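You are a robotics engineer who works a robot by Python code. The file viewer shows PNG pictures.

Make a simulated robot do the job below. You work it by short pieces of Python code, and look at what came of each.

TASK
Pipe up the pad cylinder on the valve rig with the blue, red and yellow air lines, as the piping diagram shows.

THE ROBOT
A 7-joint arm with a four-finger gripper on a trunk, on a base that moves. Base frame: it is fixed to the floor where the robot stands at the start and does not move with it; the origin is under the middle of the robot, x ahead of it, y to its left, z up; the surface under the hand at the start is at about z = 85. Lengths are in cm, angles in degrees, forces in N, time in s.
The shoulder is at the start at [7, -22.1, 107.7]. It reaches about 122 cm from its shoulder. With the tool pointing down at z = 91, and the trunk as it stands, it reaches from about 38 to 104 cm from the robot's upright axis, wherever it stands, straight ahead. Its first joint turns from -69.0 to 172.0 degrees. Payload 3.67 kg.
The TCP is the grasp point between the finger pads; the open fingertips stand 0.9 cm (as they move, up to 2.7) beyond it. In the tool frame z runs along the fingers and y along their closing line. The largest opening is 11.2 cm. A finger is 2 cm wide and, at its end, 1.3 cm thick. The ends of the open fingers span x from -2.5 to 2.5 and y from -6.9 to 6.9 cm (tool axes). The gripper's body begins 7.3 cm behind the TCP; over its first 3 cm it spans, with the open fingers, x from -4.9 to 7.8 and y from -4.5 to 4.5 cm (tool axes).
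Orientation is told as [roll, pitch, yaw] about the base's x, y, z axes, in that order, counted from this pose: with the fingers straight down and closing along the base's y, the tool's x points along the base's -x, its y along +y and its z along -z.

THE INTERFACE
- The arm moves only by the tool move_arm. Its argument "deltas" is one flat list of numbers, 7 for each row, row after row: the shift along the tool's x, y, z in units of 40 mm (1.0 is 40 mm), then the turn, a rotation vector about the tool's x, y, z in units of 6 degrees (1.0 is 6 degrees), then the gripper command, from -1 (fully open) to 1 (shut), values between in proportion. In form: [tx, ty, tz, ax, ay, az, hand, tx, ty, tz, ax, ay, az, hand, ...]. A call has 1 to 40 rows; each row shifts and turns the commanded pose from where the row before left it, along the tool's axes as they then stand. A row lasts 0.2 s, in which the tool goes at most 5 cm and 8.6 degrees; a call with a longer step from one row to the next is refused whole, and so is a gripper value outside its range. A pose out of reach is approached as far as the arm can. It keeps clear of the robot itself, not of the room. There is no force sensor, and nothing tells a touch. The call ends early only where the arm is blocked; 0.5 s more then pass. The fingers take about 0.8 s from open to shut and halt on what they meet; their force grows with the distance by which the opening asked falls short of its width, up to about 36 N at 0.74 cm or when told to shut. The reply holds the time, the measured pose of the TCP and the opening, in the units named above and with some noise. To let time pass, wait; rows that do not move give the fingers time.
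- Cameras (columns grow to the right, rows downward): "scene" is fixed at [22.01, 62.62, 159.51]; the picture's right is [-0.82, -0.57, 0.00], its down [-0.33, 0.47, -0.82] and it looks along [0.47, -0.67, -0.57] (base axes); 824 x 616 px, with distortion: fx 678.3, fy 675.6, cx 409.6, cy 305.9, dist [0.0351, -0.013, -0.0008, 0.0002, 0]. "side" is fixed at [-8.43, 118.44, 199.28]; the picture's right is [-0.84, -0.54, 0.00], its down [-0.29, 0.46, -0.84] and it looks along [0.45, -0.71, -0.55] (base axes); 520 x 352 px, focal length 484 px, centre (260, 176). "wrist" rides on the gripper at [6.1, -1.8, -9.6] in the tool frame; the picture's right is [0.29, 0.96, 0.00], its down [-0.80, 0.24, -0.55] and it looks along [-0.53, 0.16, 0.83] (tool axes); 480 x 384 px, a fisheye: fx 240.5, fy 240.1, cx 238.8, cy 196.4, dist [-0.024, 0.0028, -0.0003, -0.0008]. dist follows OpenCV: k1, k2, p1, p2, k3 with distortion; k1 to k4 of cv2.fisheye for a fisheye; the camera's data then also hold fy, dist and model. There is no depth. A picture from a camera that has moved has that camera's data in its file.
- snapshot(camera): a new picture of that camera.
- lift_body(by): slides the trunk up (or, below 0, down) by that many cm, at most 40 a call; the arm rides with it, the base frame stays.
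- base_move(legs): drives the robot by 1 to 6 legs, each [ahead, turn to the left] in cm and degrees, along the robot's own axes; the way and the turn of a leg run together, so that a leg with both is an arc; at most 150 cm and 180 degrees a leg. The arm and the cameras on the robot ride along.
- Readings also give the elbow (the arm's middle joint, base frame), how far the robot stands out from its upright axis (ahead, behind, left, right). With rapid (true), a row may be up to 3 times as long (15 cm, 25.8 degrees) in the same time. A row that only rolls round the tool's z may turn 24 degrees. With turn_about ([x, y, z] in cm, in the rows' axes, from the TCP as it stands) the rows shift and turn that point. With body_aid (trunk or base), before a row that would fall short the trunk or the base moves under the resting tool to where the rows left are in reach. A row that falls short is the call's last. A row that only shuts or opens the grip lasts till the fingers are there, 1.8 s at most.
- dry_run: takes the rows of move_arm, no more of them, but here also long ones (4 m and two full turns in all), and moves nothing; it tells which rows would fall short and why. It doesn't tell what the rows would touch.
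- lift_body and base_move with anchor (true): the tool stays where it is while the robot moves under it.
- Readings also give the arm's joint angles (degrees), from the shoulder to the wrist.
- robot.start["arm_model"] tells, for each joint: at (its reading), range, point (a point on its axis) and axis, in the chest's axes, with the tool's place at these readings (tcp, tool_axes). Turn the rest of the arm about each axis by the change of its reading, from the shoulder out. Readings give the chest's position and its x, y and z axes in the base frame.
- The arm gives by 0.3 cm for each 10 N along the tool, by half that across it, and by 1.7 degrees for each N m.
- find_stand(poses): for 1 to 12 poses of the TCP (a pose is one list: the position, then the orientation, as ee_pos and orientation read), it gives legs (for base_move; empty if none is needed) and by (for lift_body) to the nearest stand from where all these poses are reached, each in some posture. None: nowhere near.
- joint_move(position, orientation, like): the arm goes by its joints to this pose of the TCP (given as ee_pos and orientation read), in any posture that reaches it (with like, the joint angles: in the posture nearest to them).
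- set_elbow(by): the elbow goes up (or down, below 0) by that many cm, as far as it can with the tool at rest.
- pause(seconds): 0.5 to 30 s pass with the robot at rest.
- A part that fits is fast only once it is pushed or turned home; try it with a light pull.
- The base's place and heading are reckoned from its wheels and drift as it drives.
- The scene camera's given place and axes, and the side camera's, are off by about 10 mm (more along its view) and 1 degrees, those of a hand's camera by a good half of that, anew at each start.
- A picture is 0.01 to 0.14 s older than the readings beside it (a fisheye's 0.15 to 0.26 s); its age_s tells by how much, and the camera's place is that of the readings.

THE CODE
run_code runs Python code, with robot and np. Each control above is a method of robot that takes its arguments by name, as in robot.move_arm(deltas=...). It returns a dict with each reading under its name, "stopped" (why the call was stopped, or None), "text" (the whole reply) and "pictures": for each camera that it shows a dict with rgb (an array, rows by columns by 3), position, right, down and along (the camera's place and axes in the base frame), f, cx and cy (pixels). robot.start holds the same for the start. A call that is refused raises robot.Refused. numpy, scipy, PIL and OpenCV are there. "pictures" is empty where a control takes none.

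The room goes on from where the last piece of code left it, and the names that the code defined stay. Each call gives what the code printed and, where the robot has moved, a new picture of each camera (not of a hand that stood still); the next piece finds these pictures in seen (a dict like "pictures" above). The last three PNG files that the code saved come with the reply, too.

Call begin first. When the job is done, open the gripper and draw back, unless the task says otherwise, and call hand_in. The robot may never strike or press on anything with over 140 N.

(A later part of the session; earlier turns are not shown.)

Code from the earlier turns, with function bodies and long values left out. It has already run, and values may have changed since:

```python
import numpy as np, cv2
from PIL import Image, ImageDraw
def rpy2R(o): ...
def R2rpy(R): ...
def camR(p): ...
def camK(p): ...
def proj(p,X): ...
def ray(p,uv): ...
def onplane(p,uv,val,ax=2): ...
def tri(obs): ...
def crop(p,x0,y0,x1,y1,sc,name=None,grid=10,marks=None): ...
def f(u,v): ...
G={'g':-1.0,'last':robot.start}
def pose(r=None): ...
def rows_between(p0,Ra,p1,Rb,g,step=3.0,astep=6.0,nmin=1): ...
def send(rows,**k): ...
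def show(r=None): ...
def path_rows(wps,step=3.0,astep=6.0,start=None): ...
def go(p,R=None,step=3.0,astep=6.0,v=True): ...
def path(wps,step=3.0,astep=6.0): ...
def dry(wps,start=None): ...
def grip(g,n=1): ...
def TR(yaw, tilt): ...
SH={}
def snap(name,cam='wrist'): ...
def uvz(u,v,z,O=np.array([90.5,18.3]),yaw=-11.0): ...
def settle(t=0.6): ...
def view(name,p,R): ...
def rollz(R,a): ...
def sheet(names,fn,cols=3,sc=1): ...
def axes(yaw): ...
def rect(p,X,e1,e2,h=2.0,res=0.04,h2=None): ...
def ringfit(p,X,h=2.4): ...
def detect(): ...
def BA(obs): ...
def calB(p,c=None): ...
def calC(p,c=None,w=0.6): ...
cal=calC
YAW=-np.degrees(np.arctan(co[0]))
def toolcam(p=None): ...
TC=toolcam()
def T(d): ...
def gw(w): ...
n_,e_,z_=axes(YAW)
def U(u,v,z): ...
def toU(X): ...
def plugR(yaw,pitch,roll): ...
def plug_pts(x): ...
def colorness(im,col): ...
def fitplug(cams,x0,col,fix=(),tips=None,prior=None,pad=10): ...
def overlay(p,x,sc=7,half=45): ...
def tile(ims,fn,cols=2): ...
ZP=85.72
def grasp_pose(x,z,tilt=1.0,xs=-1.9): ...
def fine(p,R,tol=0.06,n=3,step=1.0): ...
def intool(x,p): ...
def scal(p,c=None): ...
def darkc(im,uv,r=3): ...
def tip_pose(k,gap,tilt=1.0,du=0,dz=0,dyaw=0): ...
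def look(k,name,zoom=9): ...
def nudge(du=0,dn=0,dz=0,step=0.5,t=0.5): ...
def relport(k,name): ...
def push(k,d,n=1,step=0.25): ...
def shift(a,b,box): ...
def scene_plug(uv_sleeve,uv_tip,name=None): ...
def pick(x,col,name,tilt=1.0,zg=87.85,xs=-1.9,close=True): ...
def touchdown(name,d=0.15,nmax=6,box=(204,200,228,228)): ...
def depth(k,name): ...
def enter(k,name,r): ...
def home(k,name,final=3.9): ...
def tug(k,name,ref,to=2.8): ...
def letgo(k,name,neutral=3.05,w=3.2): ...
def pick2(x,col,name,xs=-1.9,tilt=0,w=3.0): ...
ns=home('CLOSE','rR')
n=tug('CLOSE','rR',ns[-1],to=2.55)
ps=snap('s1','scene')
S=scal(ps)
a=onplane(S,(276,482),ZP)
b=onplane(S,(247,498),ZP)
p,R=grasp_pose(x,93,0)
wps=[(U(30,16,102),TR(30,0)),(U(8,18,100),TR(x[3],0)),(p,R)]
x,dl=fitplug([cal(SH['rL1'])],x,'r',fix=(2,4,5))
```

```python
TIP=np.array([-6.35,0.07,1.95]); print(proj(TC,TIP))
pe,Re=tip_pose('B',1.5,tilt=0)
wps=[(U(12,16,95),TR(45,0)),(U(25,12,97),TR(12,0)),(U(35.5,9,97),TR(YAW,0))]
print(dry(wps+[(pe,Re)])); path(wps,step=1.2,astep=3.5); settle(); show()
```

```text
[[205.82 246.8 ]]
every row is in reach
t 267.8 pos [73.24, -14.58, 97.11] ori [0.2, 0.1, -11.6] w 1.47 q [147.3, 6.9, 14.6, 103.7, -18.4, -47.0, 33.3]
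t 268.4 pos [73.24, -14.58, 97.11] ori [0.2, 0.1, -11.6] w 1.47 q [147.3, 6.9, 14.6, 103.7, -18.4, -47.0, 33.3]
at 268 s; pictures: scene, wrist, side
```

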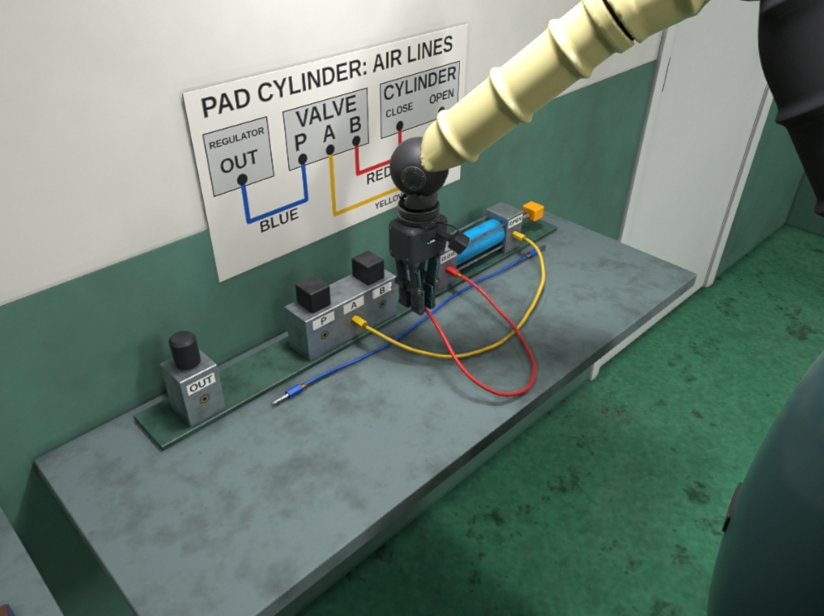

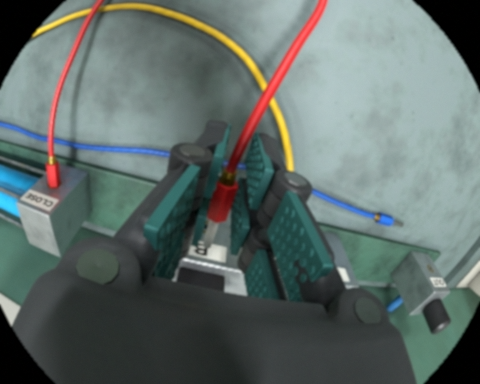

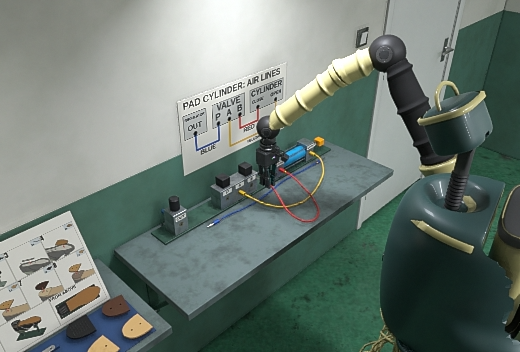

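```python
pe,Re=tip_pose('B',1.3,tilt=0)
go(pe,Re,step=1,astep=3); fine(pe,Re,tol=.15,n=1); look('B','rL5'); r=relport('B','rL5')
tile([np.array(crop(SH[n],175,165,255,285,5)) for n in ['rL4c','rL5']],'b.png',2)
```

```text
t 270.0 pos [74.49, -15.23, 91.8] ori [-0.2, -0.4, -12.2] w 1.47 q [142.9, 5.8, 13.1, 103.1, -18.9, -42.6, 33.5]
fine 0 [-0.13  0.09 -0.02] [0.22 0.06 0.16]
tip-port (u,gap,z) [-0.03  1.48  0.02] w 1.47 ori [0.2, 0.1, -11.7]
visual tip-port [0.04 1.48 0.17] score 0.96 port px [202.71 257.95]
at 272 s; pictures: scene, wrist, side, a.png, b.png
```

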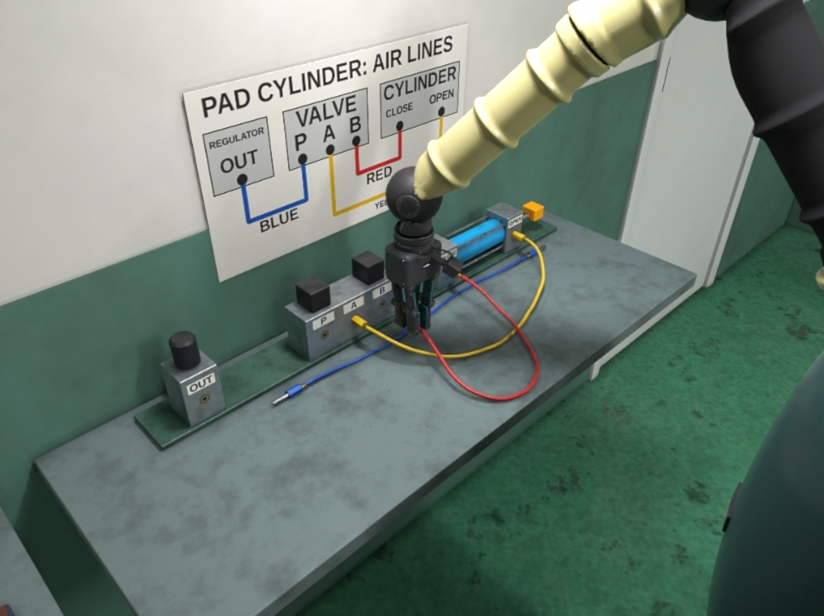

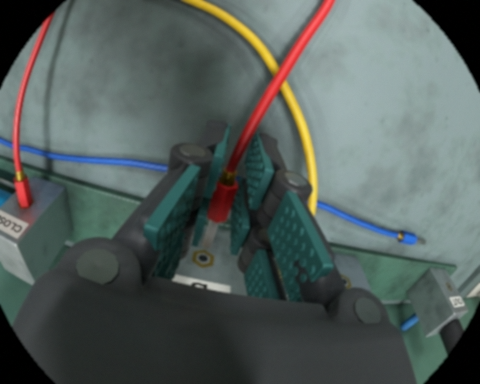

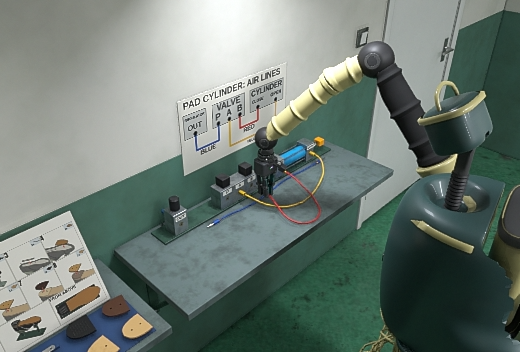

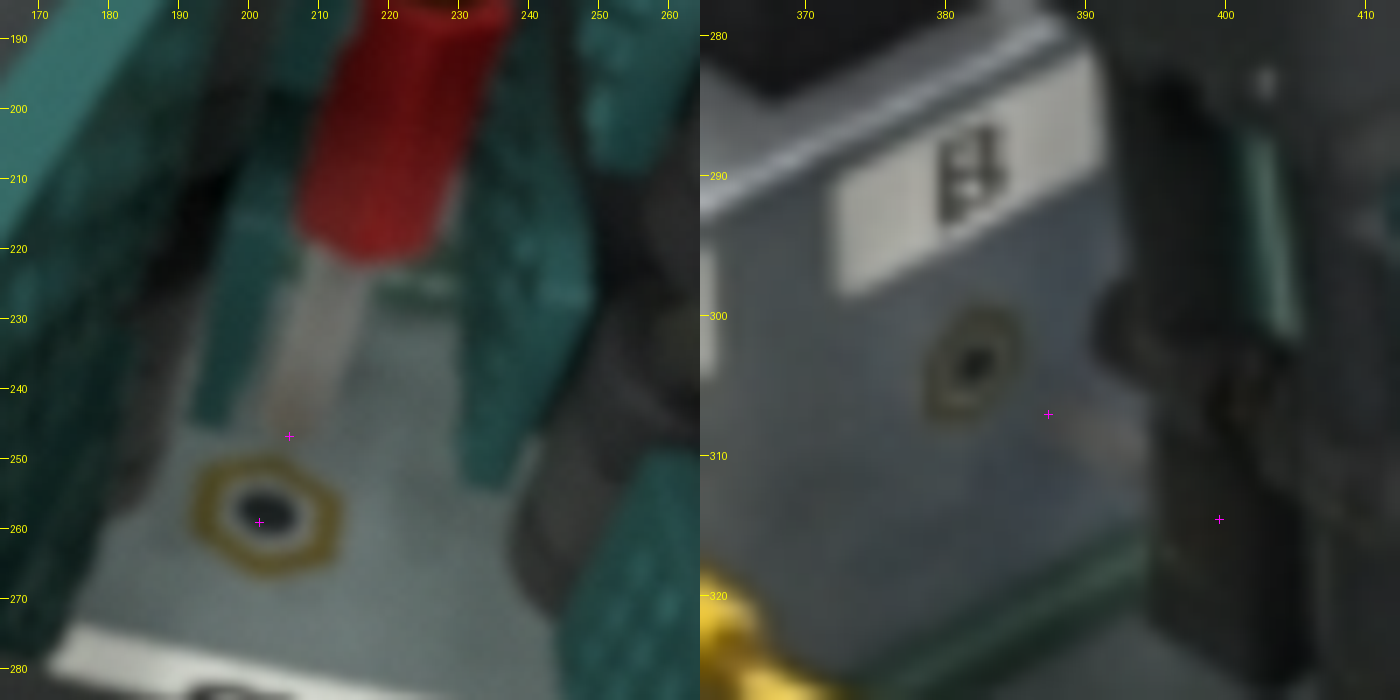

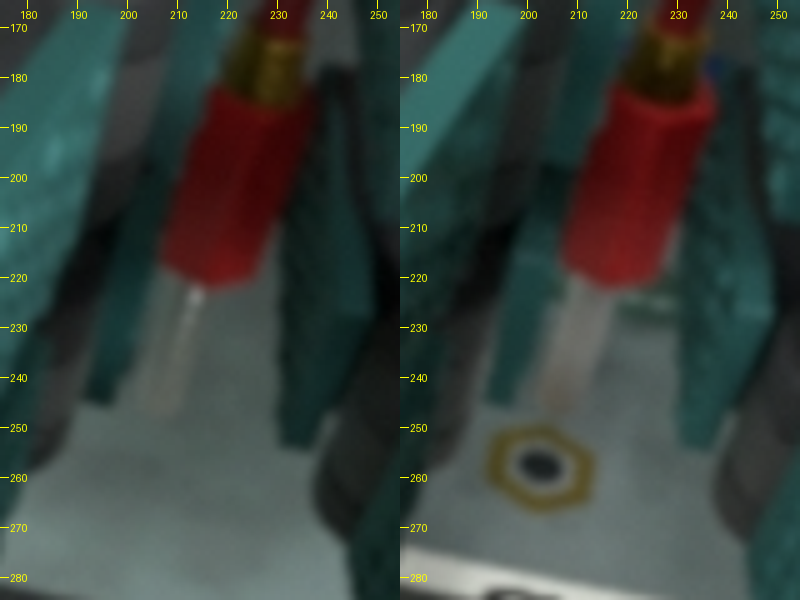

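```python
enter('B','rL',np.array([0.04,1.39,0.07]))
```

```text
tip-port (u,gap,z) [-0.26  0.31  0.14] w 1.47 ori [0.3, 0.0, -11.7]
moved [ 0.16  0.55 -0.03] depth 0.24 [0.3, 0.1, -11.8] 1.47
moved [-0.09  0.45 -0.08] depth 0.69 [0.1, 0.1, -12.1] 1.47
tip-port (u,gap,z) [-0.17 -0.68 -0.  ] w 1.47 ori [0.1, 0.1, -12.1]
cmd 0.85 slip [ 0.02 -0.1   0.98]
at 276 s; pictures: scene, wrist, side, a.png, b.png
```

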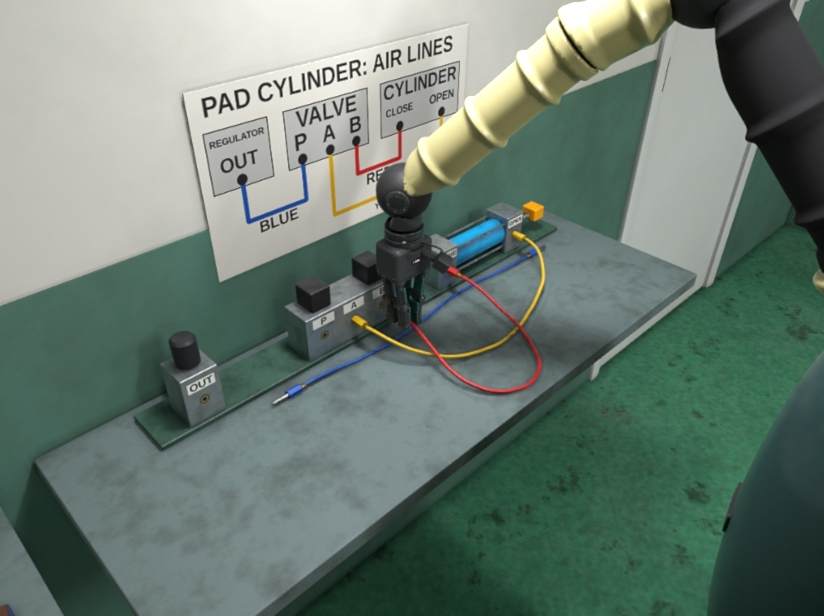

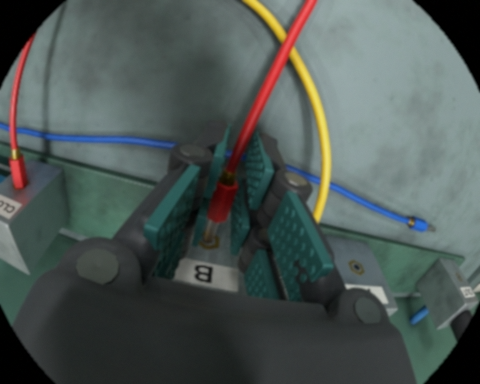

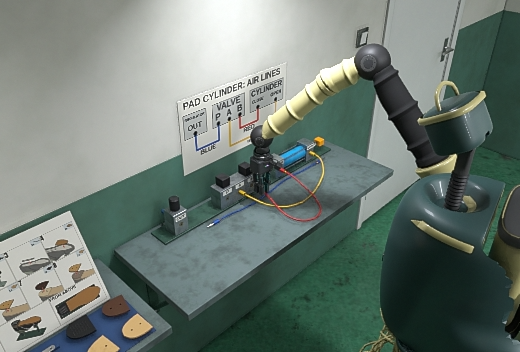

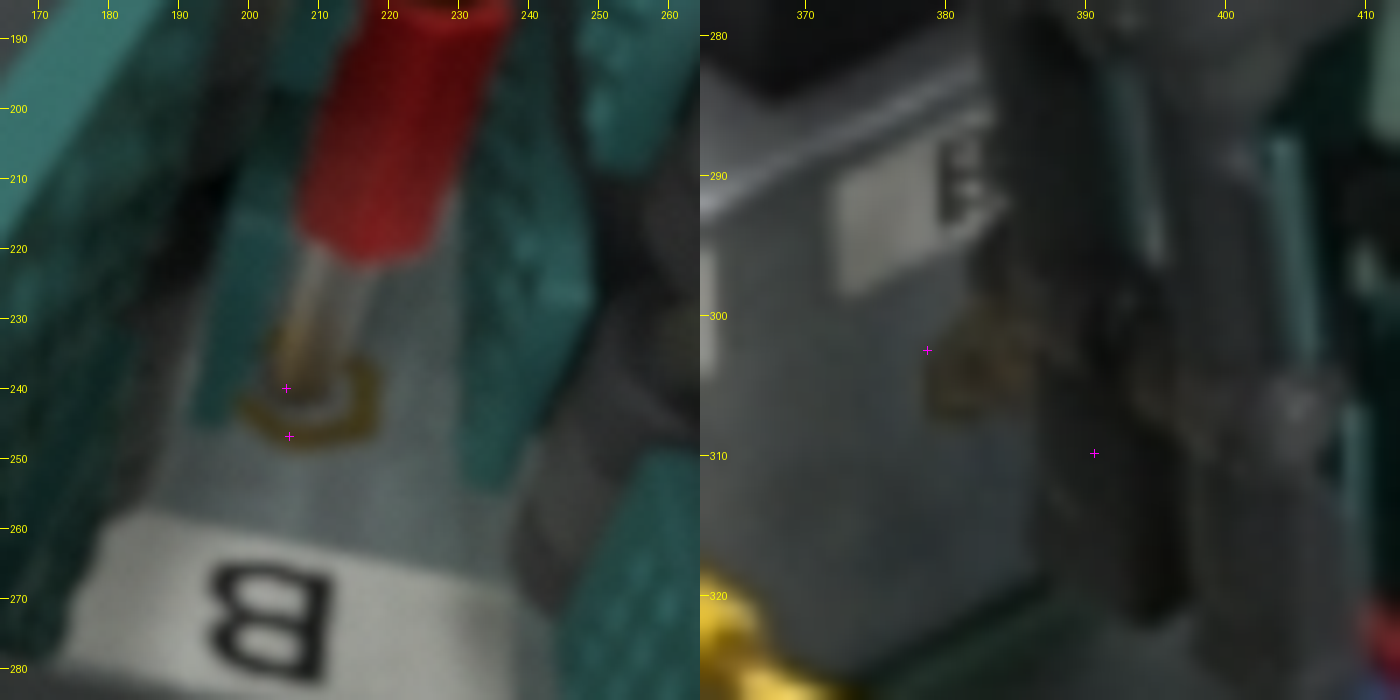

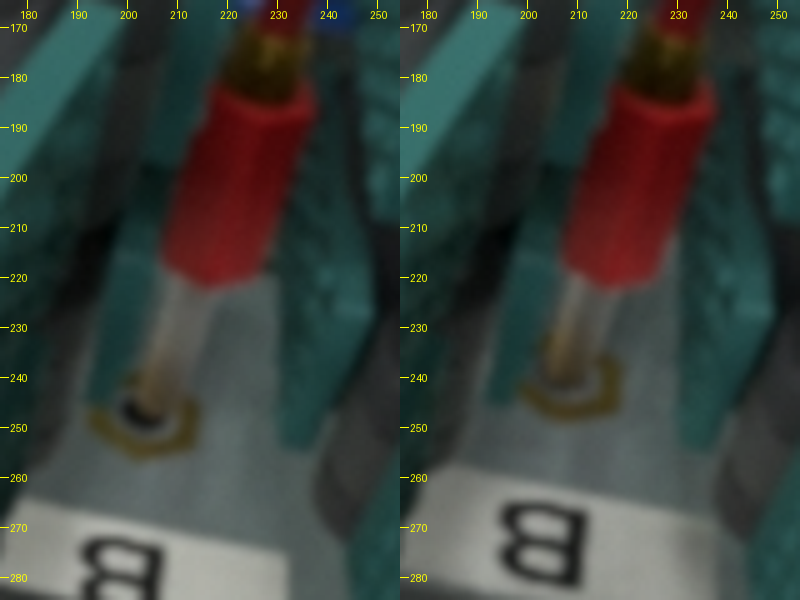

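```python
nudge(0.1,0,0); G['cmd']=0.75
ns=home('B','rL',final=3.8); n=tug('B','rL',ns[-1],to=2.65)
tile([np.array(crop(SH[m],175,165,255,285,4)) for m in ns[-3:]+[n]],'b.png',4)
```

```text
cmd 1.20 depth 1.16 label [ 1.46 -4.06  0.97] slip [-0.08  0.02  0.99] [0.0, 0.2, -11.8] 1.47
cmd 1.65 depth 1.62 label [ 0.97 -4.7   0.98] slip [-0.05 -0.01  0.99] [0.0, 0.2, -11.8] 1.47
cmd 2.10 depth 1.84 label [ 1.31 -3.49  0.96] slip [-0.06 -0.02  0.98] [0.1, 0.4, -11.8] 1.47
cmd 2.55 depth 2.26 label [ 1.23 -4.71  0.95] slip [-0.11 -0.09  0.98] [0.1, 0.3, -12.0] 1.47
cmd 3.00 depth 2.63 label [ 1.8  -4.36  0.95] slip [-0.12 -0.08  0.95] [0.1, 0.5, -11.9] 1.47
cmd 3.28 depth 3.00 label [ 1.26 -3.21  0.98] slip [ 0.02 -0.01  0.86] [0.2, 0.5, -11.8] 1.47
cmd 3.56 depth 3.00 label [ 0.14 -0.7   0.97] slip [-0.03 -0.02  0.85] [0.1, 0.7, -11.8] 1.47
cmd 3.80 depth 3.10 label [ 0.2  -0.37  0.97] slip [ 0.04 -0.35  0.84] [0.1, 1.2, -11.8] 1.47
pull: cmd 2.65 depth 3.01 label [-0.48  1.49  0.95] slip [-0.03  0.05  0.98] [0.1, -0.1, -11.9]
at 287 s; pictures: scene, wrist, side, b.png
```

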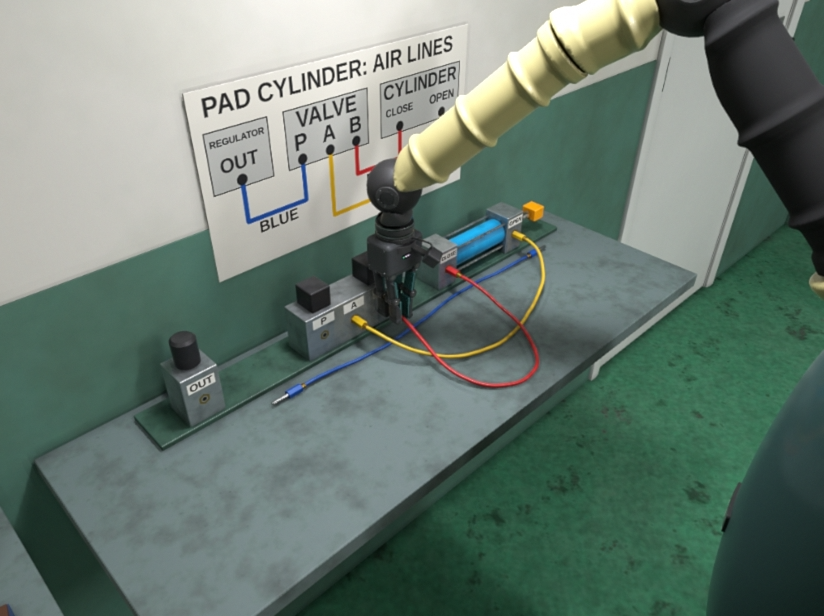

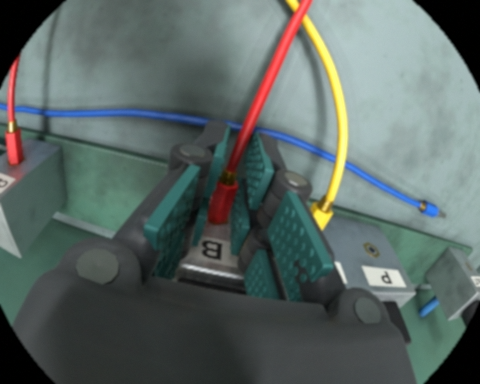

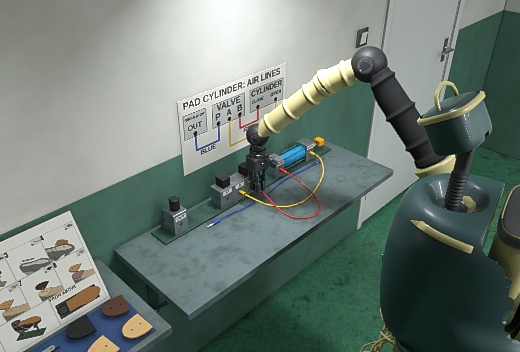

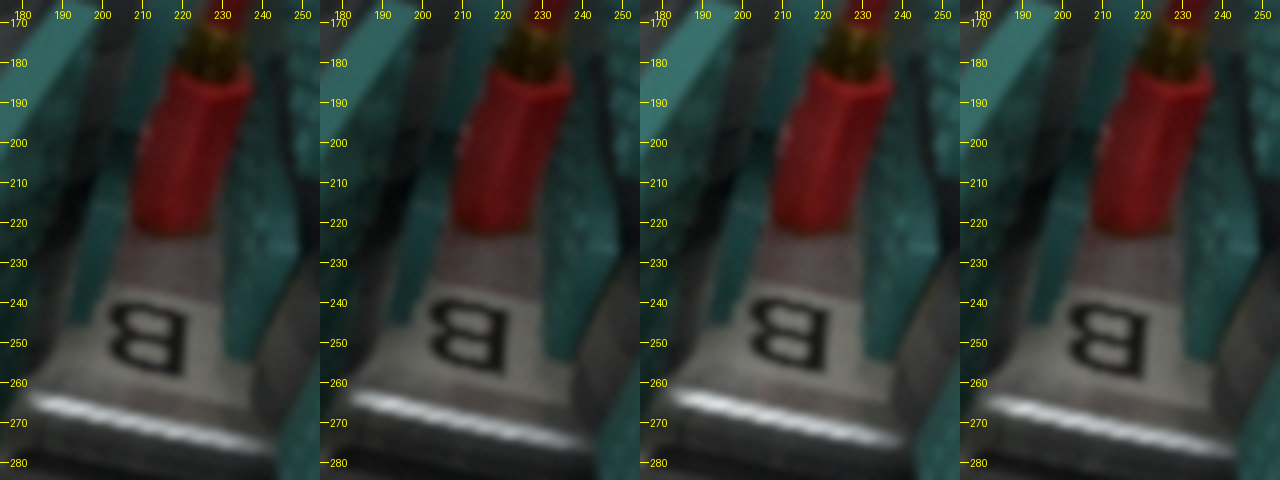

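```python
letgo('B','rL',neutral=3.05)
x=scene_plug((294,390.5),(272.5,403.5))
grip(gw(3.2))
p,R=grasp_pose(x,93,0)
wps=[(U(26,12,104),TR(25,0)),(U(13,7,103),TR(x[3],0)),(U(13,4.6,98),TR(x[3],0)),(p,R)]
print(dry(wps)); path(wps); settle(); snap('bL1')
x,dl=fitplug([cal(SH['bL1'])],x,'b',fix=(2,4,5)); print(x,dl,toU(x[:3]))
tile([overlay(cal(SH['bL1']),x)],'a.png',1)
```

```text
t 291.0 pos [78.8, -15.77, 91.96] ori [0.0, 0.3, -11.8] w 3.2 q [139.3, 6.6, 13.7, 95.9, -18.9, -46.9, 31.5]
t 293.5 pos [73.93, -14.83, 101.0] ori [0.0, 0.2, -11.9] w 3.21 q [149.3, 7.4, 15.0, 101.3, -17.6, -51.6, 32.6]
scene plug [82.93  6.17 85.72 79.84  0.   30.  ] [13.11  3.63 85.72]
t 293.7 pos [73.91, -14.84, 101.0] ori [0.0, 0.3, -11.9] w 3.21 q [149.2, 7.4, 15.1, 101.3, -17.6, -51.7, 32.6]
every row is in reach
t 298.4 pos [82.73, 4.31, 92.78] ori [-0.1, -0.1, 79.9] w 3.21 q [126.4, 5.4, 39.6, 81.8, -39.7, -60.2, -35.0]
[82.84  6.07 85.72 77.96  0.   30.  ] [0.34] [13.22  3.7  85.72]
at 299 s; pictures: scene, wrist, side, a.png
```

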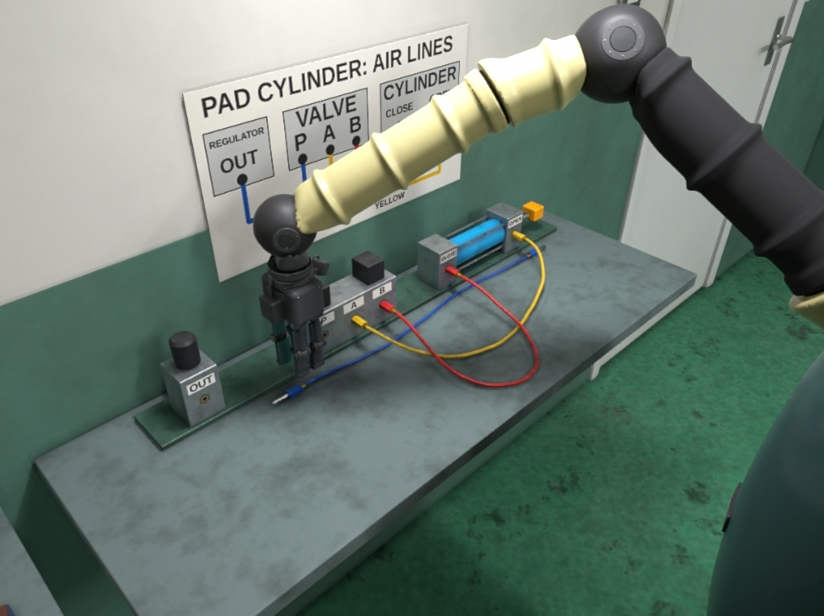

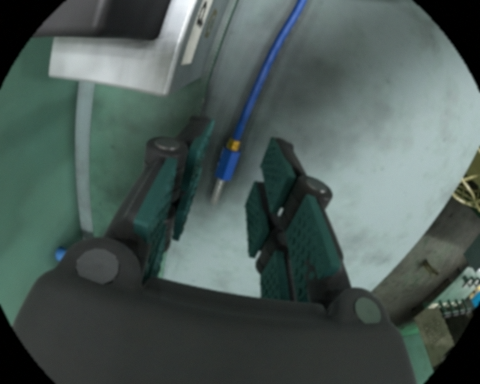

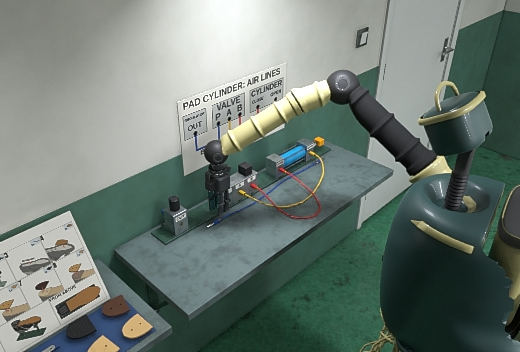

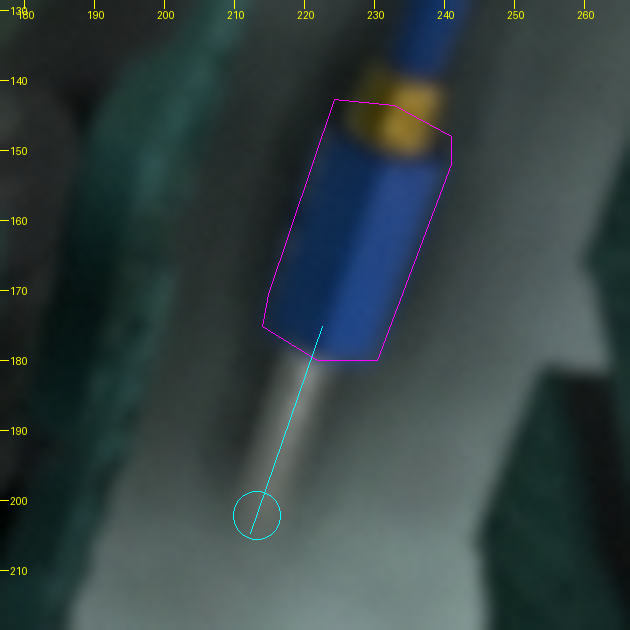

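```python
q=cal(SH['rL1']); 
for uv in [(55,150),(60,185),(52,100)]: print(toU(onplane(q,uv,86.2)))
im,_=rect(cal(SH['v11']),U(12,2,86.2),e_,-n_,6,0.02,4); im=im.copy()
for vv in range(-1,6): cv2.line(im,(0,int((vv+2)/.02)),(14,int((vv+2)/.02)),(255,255,0)); cv2.putText(im,str(vv),(16,int((vv+2)/.02)+3),0,.4,(255,255,0))
Image.fromarray(im).save('c.png')
grip(gw(2.3))
p,R=grasp_pose(x,90.3,0,-2.15); go(p,R,step=1); settle(); snap('bL1b')
x,dl=fitplug([cal(SH['bL1b'])],x,'b',fix=(2,4,5)); print(x,dl,toU(x[:3]))
tile([overlay(cal(SH['bL1b']),x)],'a.png',1)
```

```text
[-1.03  0.5  86.2 ]
[-5.11  0.31 86.2 ]
[ 3.99  0.72 86.2 ]
t 299.5 pos [82.68, 4.31, 92.74] ori [-0.1, -0.1, 79.9] w 2.3 q [126.5, 5.4, 39.6, 82.0, -39.7, -60.1, -34.9]
t 300.5 pos [82.21, 3.89, 90.6] ori [0.1, -0.1, 78.3] w 2.3 q [125.8, 5.2, 38.4, 83.1, -39.8, -57.9, -33.0]
[82.77  6.01 85.72 78.66  0.   30.  ] [0.26] [13.3   3.75 85.72]
at 301 s; pictures: scene, wrist, side, c.png, a.png
```

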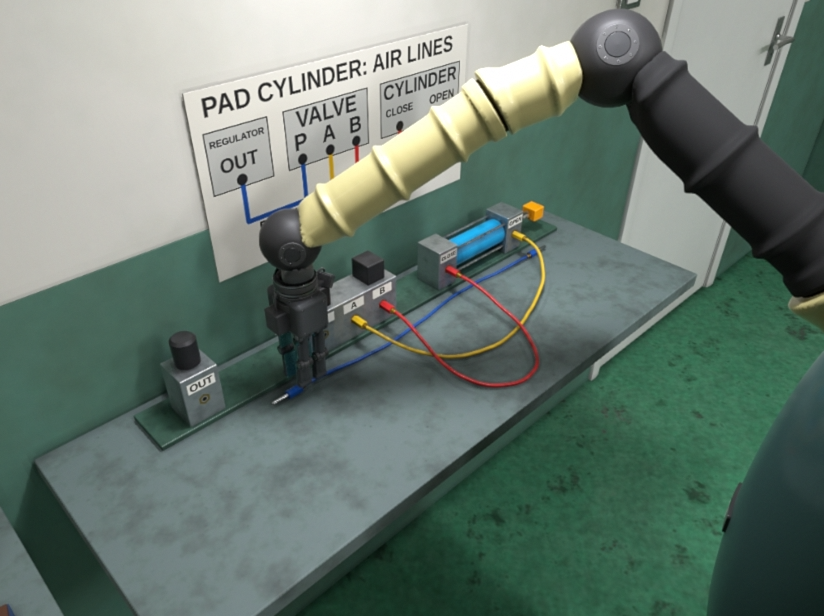

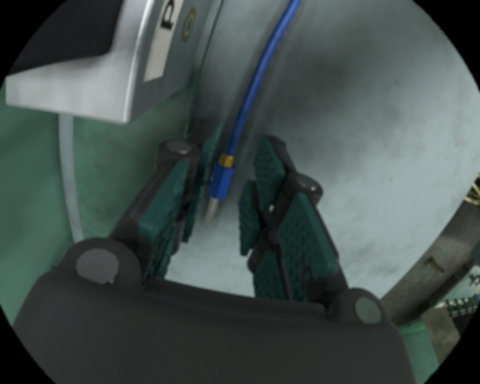

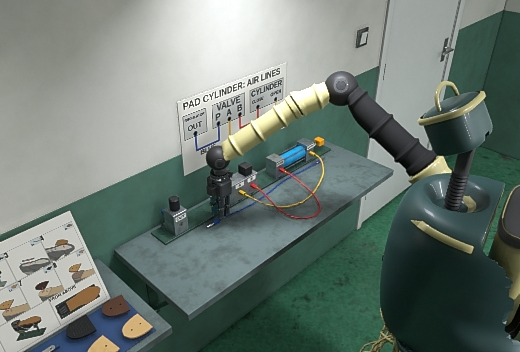

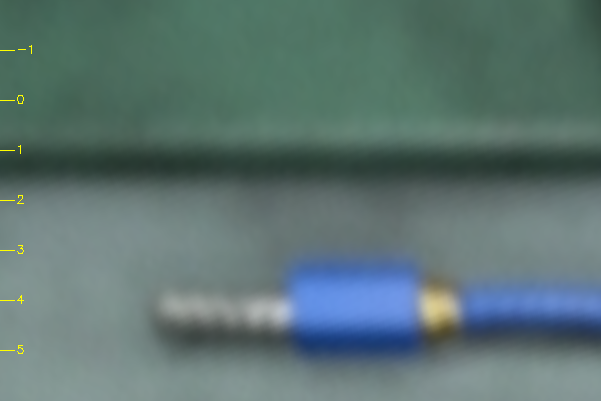

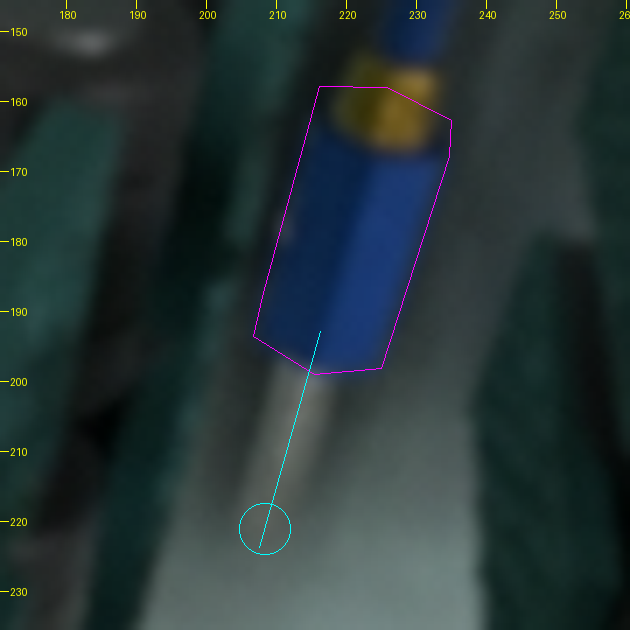

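```python
xb=pick2(x,'b','bL',xs=-2.1,w=2.3)
```

```text
[82.79  6.05 85.72 78.16  0.   30.  ] [-0.1]
fine 0 [-0.07 -0.08  0.05] [ 0.1  -0.02  0.14]
[82.81  5.94 85.72 78.67  0.   30.  ] [-0.01] (array([-2.15, -0.09,  2.18]), array([-1.  ,  0.01,  0.  ]))
t 304.0 pos [82.3, 3.91, 87.95] ori [0.0, -0.1, 78.3] w 2.3 q [124.1, 4.8, 37.8, 83.3, -40.7, -56.1, -32.4]
1 z 87.76 87.79 [-0.83  0.65  0.98] [-1.16  1.41  1.  ] [0.0, -0.1, 78.3]
2 z 87.73 87.76 [0.09 0.22 0.99] [-0.12  0.49  1.  ] [0.0, -0.1, 78.3]
pre [82.83  6.03 85.72 77.75  0.   30.  ] (array([-2.19, -0.15,  2.11]), array([-1.  , -0.01,  0.  ]))
t 307.6 pos [82.25, 4.0, 87.8] ori [0.1, 0.2, 78.0] w 1.72 q [124.2, 4.5, 37.6, 83.2, -40.7, -56.3, -32.2]
t 308.2 pos [82.25, 4.01, 87.78] ori [0.1, 0.2, 78.0] w 1.49 q [124.1, 4.5, 37.6, 83.2, -40.7, -56.3, -32.3]
t 312.2 pos [82.1, 4.01, 91.1] ori [0.1, 0.2, 78.1] w 1.49 q [126.0, 5.2, 39.1, 83.1, -40.3, -58.9, -32.4]
at 312 s; pictures: scene, wrist, side, a.png, b.png
```

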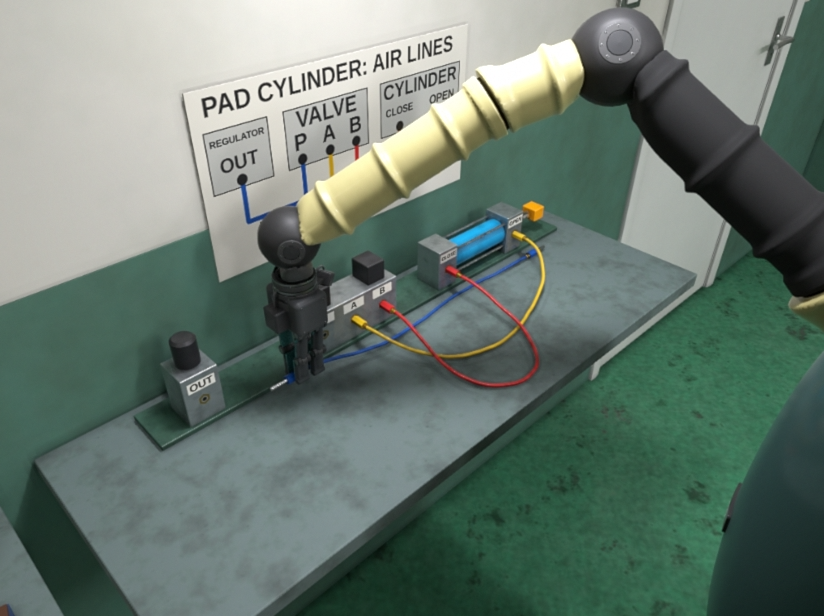

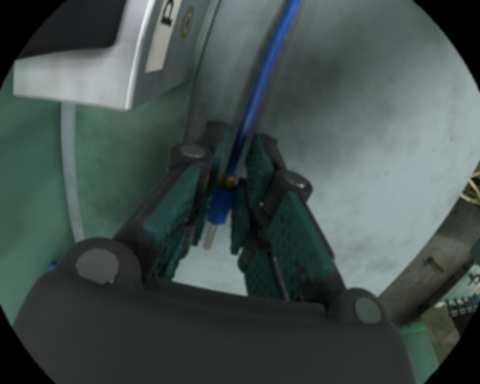

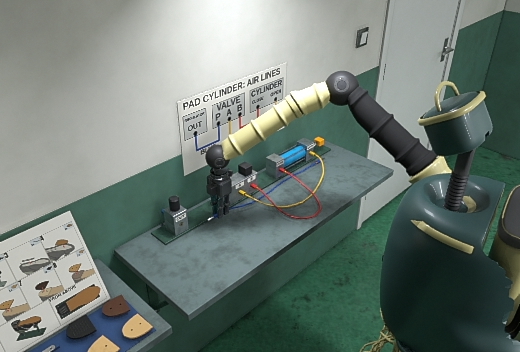

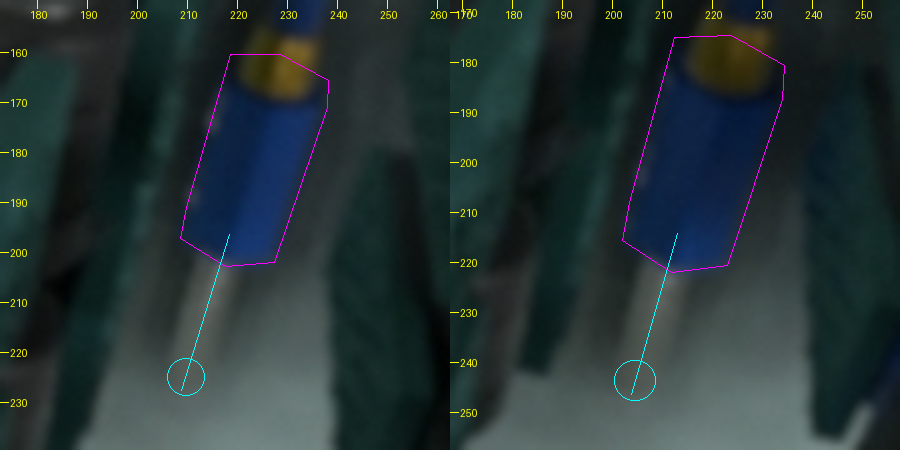

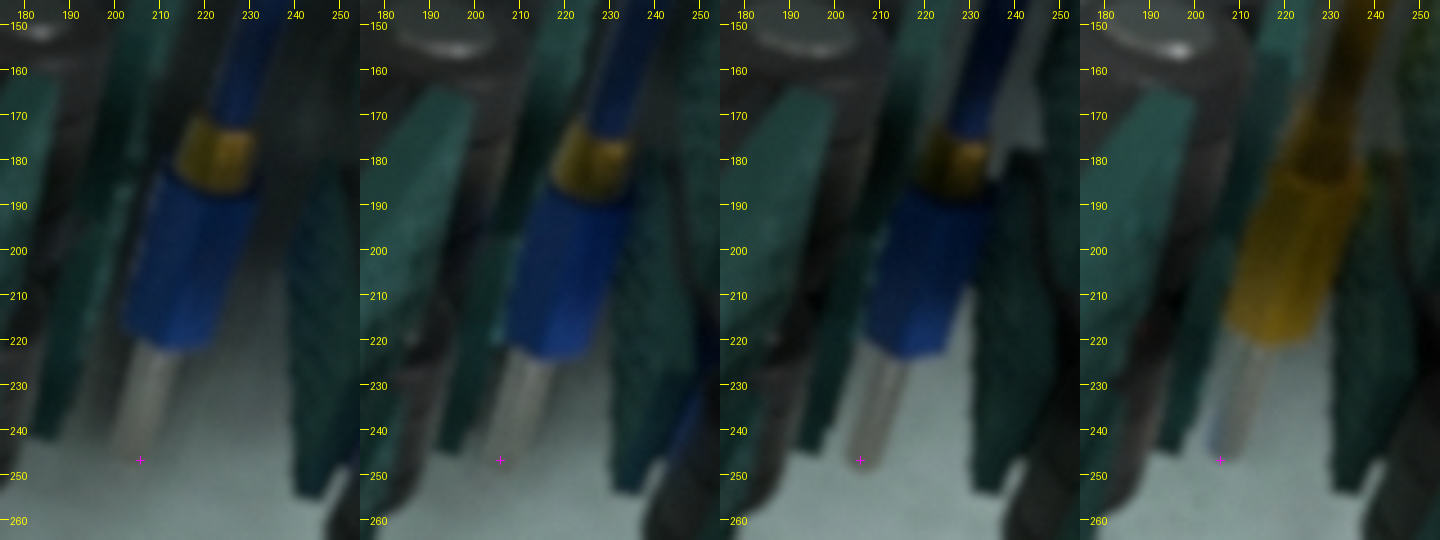

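```python
wps=[(U(10,8,89.5),TR(82,0)),(U(-13,12,89.5),TR(88,0))]
print(dry(wps+[(U(-13,14,128),TR(88,0)),(U(-5,28,130),TR(120,0)),(U(-8,26,105),TR(60,0)),(U(0,10,93),TR(YAW,0))]))
path(wps,step=1.2,astep=3); settle(); show(); snap('bL4d')
tile([np.array(crop(SH[n],175,145,255,265,4.5,marks=proj(TC,TIP))) for n in ['bL4c','bL4d']],'b.png',2)
```

```text
would fall short: row 5 (row 5: joint 2 at its end (1 is at the shoulder); short by 2.5 cm and 0.0 degrees; another posture of the arm reaches the last pose; with body_aid the robot looks for a place from which the rows are in reach)
t 317.8 pos [80.12, 33.56, 89.39] ori [-0.1, -0.2, 88.1] w 1.49 q [115.7, -19.4, 47.0, 55.5, -37.1, -68.4, -33.8]
t 318.5 pos [80.08, 33.59, 89.36] ori [-0.1, -0.1, 88.1] w 1.49 q [115.6, -19.4, 46.9, 55.5, -37.1, -68.5, -33.8]
at 318 s; pictures: scene, wrist, side, b.png
```

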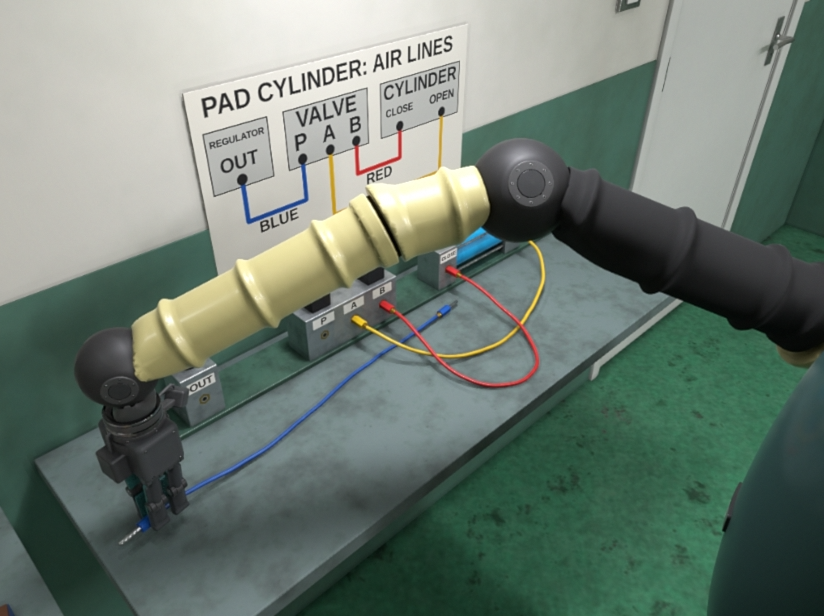

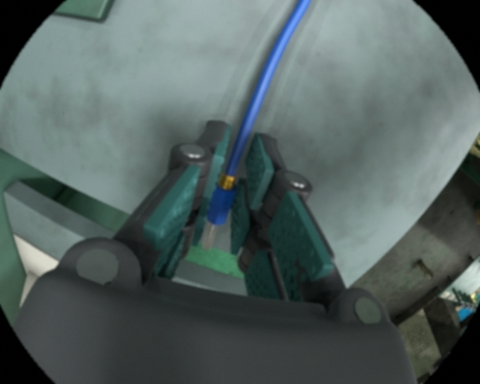

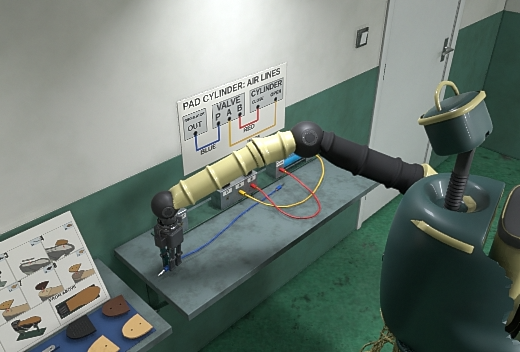

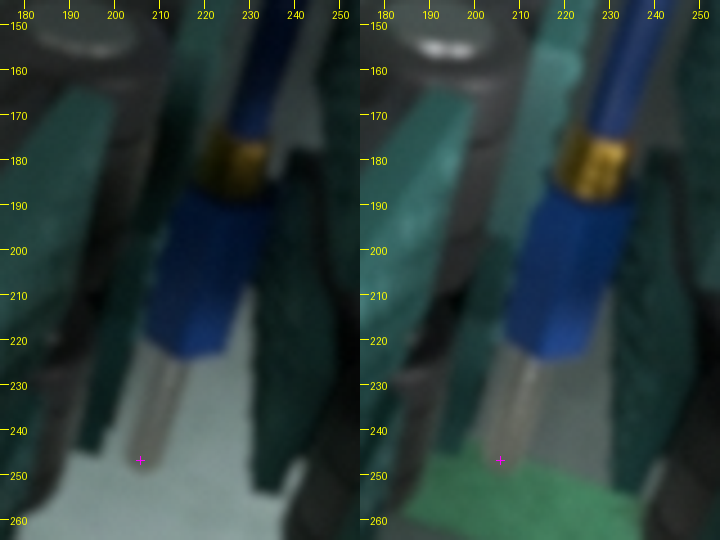

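```python
p,R=pose(); go(np.r_[p[:2],87.8],TR(88,-0.3),step=.5); settle(.5); show()
grip(gw(2.2)); settle(.5); snap('bLr0')
tp,tR=pose(); x=np.r_[(tp+tR@np.array([-2.15,0,2.05]))[:2],ZP,88,0,30]
x,dl=fitplug([cal(SH['bLr0'])],x,'b',fix=(2,4,5)); print(x,intool(x,SH['bLr0']))
prev='bLr0'
for i in range(2):
    nudge(0,0,-0.15); settle(.5); n='bLr%d'%(i+1); snap(n); print(G['last']['ee_pos'],G['last']['orientation'],shift(prev,n,(204,205,228,232))); prev=n
tile([overlay(cal(SH['bLr0']),x,5),overlay(cal(SH['bLr2']),x,5)],'a.png')
```

```text
t 319.7 pos [80.19, 33.52, 87.97] ori [0.1, 0.4, 88.1] w 1.49 q [114.7, -19.9, 46.1, 55.2, -37.2, -68.3, -33.8]
t 320.2 pos [80.19, 33.52, 87.99] ori [0.1, 0.4, 88.1] w 1.49 q [114.7, -19.9, 46.1, 55.2, -37.2, -68.3, -33.8]
t 320.7 pos [80.14, 33.48, 88.15] ori [0.1, 0.4, 88.1] w 2.23 q [114.7, -19.9, 46.2, 55.1, -37.2, -68.4, -33.8]
[80.13 35.73 85.72 86.49  0.   30.  ] (array([-2.31,  0.08,  2.38]), array([-1.  , -0.03, -0.01]))
[80.19, 33.59, 87.78] [0.1, 0.4, 88.1] [-0.27  0.98  0.98]
[80.24, 33.57, 87.71] [0.1, 0.4, 88.1] [0.24 1.88 0.98]
at 323 s; pictures: scene, wrist, side, a.png
```

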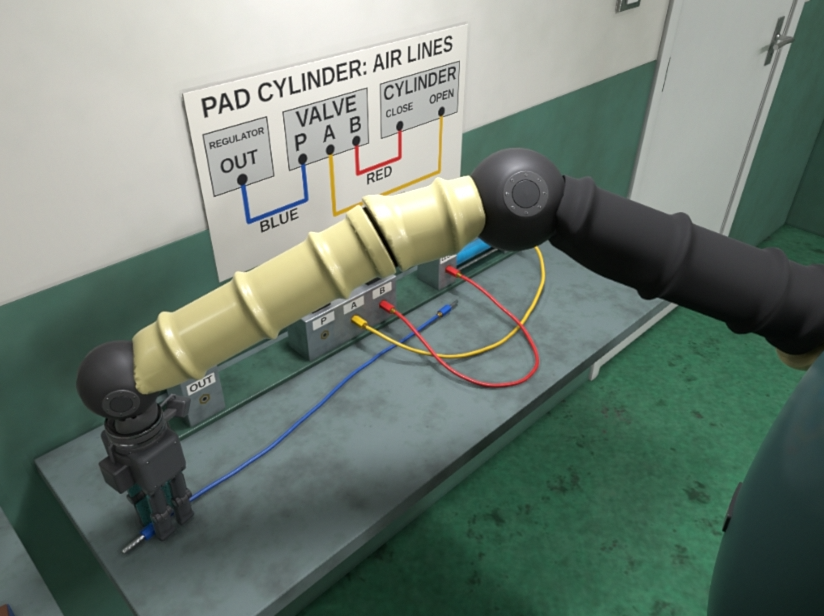

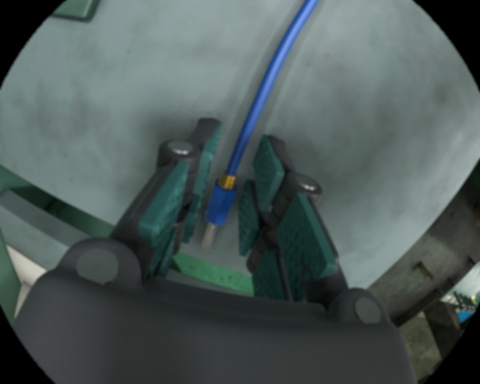

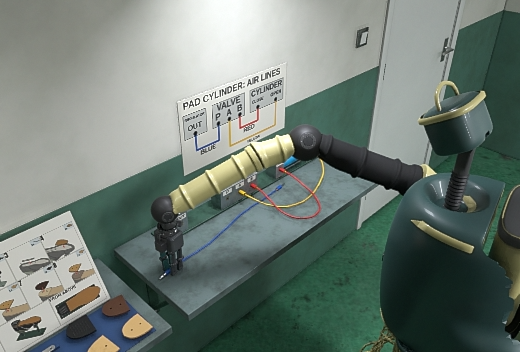

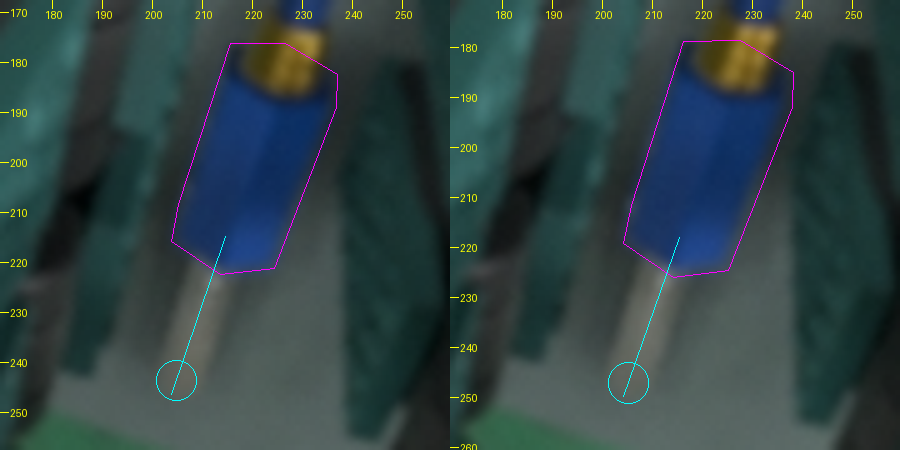

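```python
ok=touchdown('bLr',d=0.12,nmax=3,box=(204,205,228,232)); print(ok)
nudge(0,0,0.05); settle(.5); snap('bLpre')
xb,dl=fitplug([cal(SH['bLpre'])],x,'b',fix=(2,4,5)); print('pre',xb,intool(xb,SH['bLpre']))
grip(gw(1.7)); grip(1.0); settle(.5); snap('bL4')
nudge(0,0,1.0,step=.4); nudge(0,0,2.5,step=.6); settle(1.0); show(); snap('bL4e')
tile([np.array(crop(SH[n],175,145,255,265,4.5,marks=proj(TC,TIP))) for n in ['bLpre','bL4','bL4e','bL4d']],'b.png',4)
for w in ([(U(-11,16,126),TR(88,0))],[(U(-11,16,126),TR(88,0)),(U(-6,26,130),TR(115,0)),(U(-8,26,105),TR(60,0)),(U(0,10,93),TR(YAW,0))]):
    print(dry(w))
```

```text
1 z 87.7 87.72 [-0.    0.04  1.  ] [ 0.08 -0.05  1.  ] [0.1, 0.3, 88.1]
True
pre [80.18 35.67 85.72 86.39  0.   30.  ] (array([-2.2 ,  0.11,  1.99]), array([-1.  , -0.03, -0.01]))
t 325.6 pos [80.26, 33.56, 87.66] ori [0.0, 0.4, 88.1] w 1.52 q [114.4, -19.9, 46.1, 55.0, -37.2, -68.0, -33.9]
t 326.6 pos [80.19, 33.5, 87.72] ori [0.1, 0.3, 88.1] w 1.44 q [114.5, -19.9, 46.1, 55.2, -37.2, -67.9, -33.9]
t 330.5 pos [80.05, 33.37, 91.29] ori [0.0, 0.3, 88.1] w 1.44 q [116.9, -19.4, 47.0, 55.2, -36.0, -69.9, -34.4]
every row is in reach
every row is in reach
at 330 s; pictures: scene, wrist, side, b.png
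```

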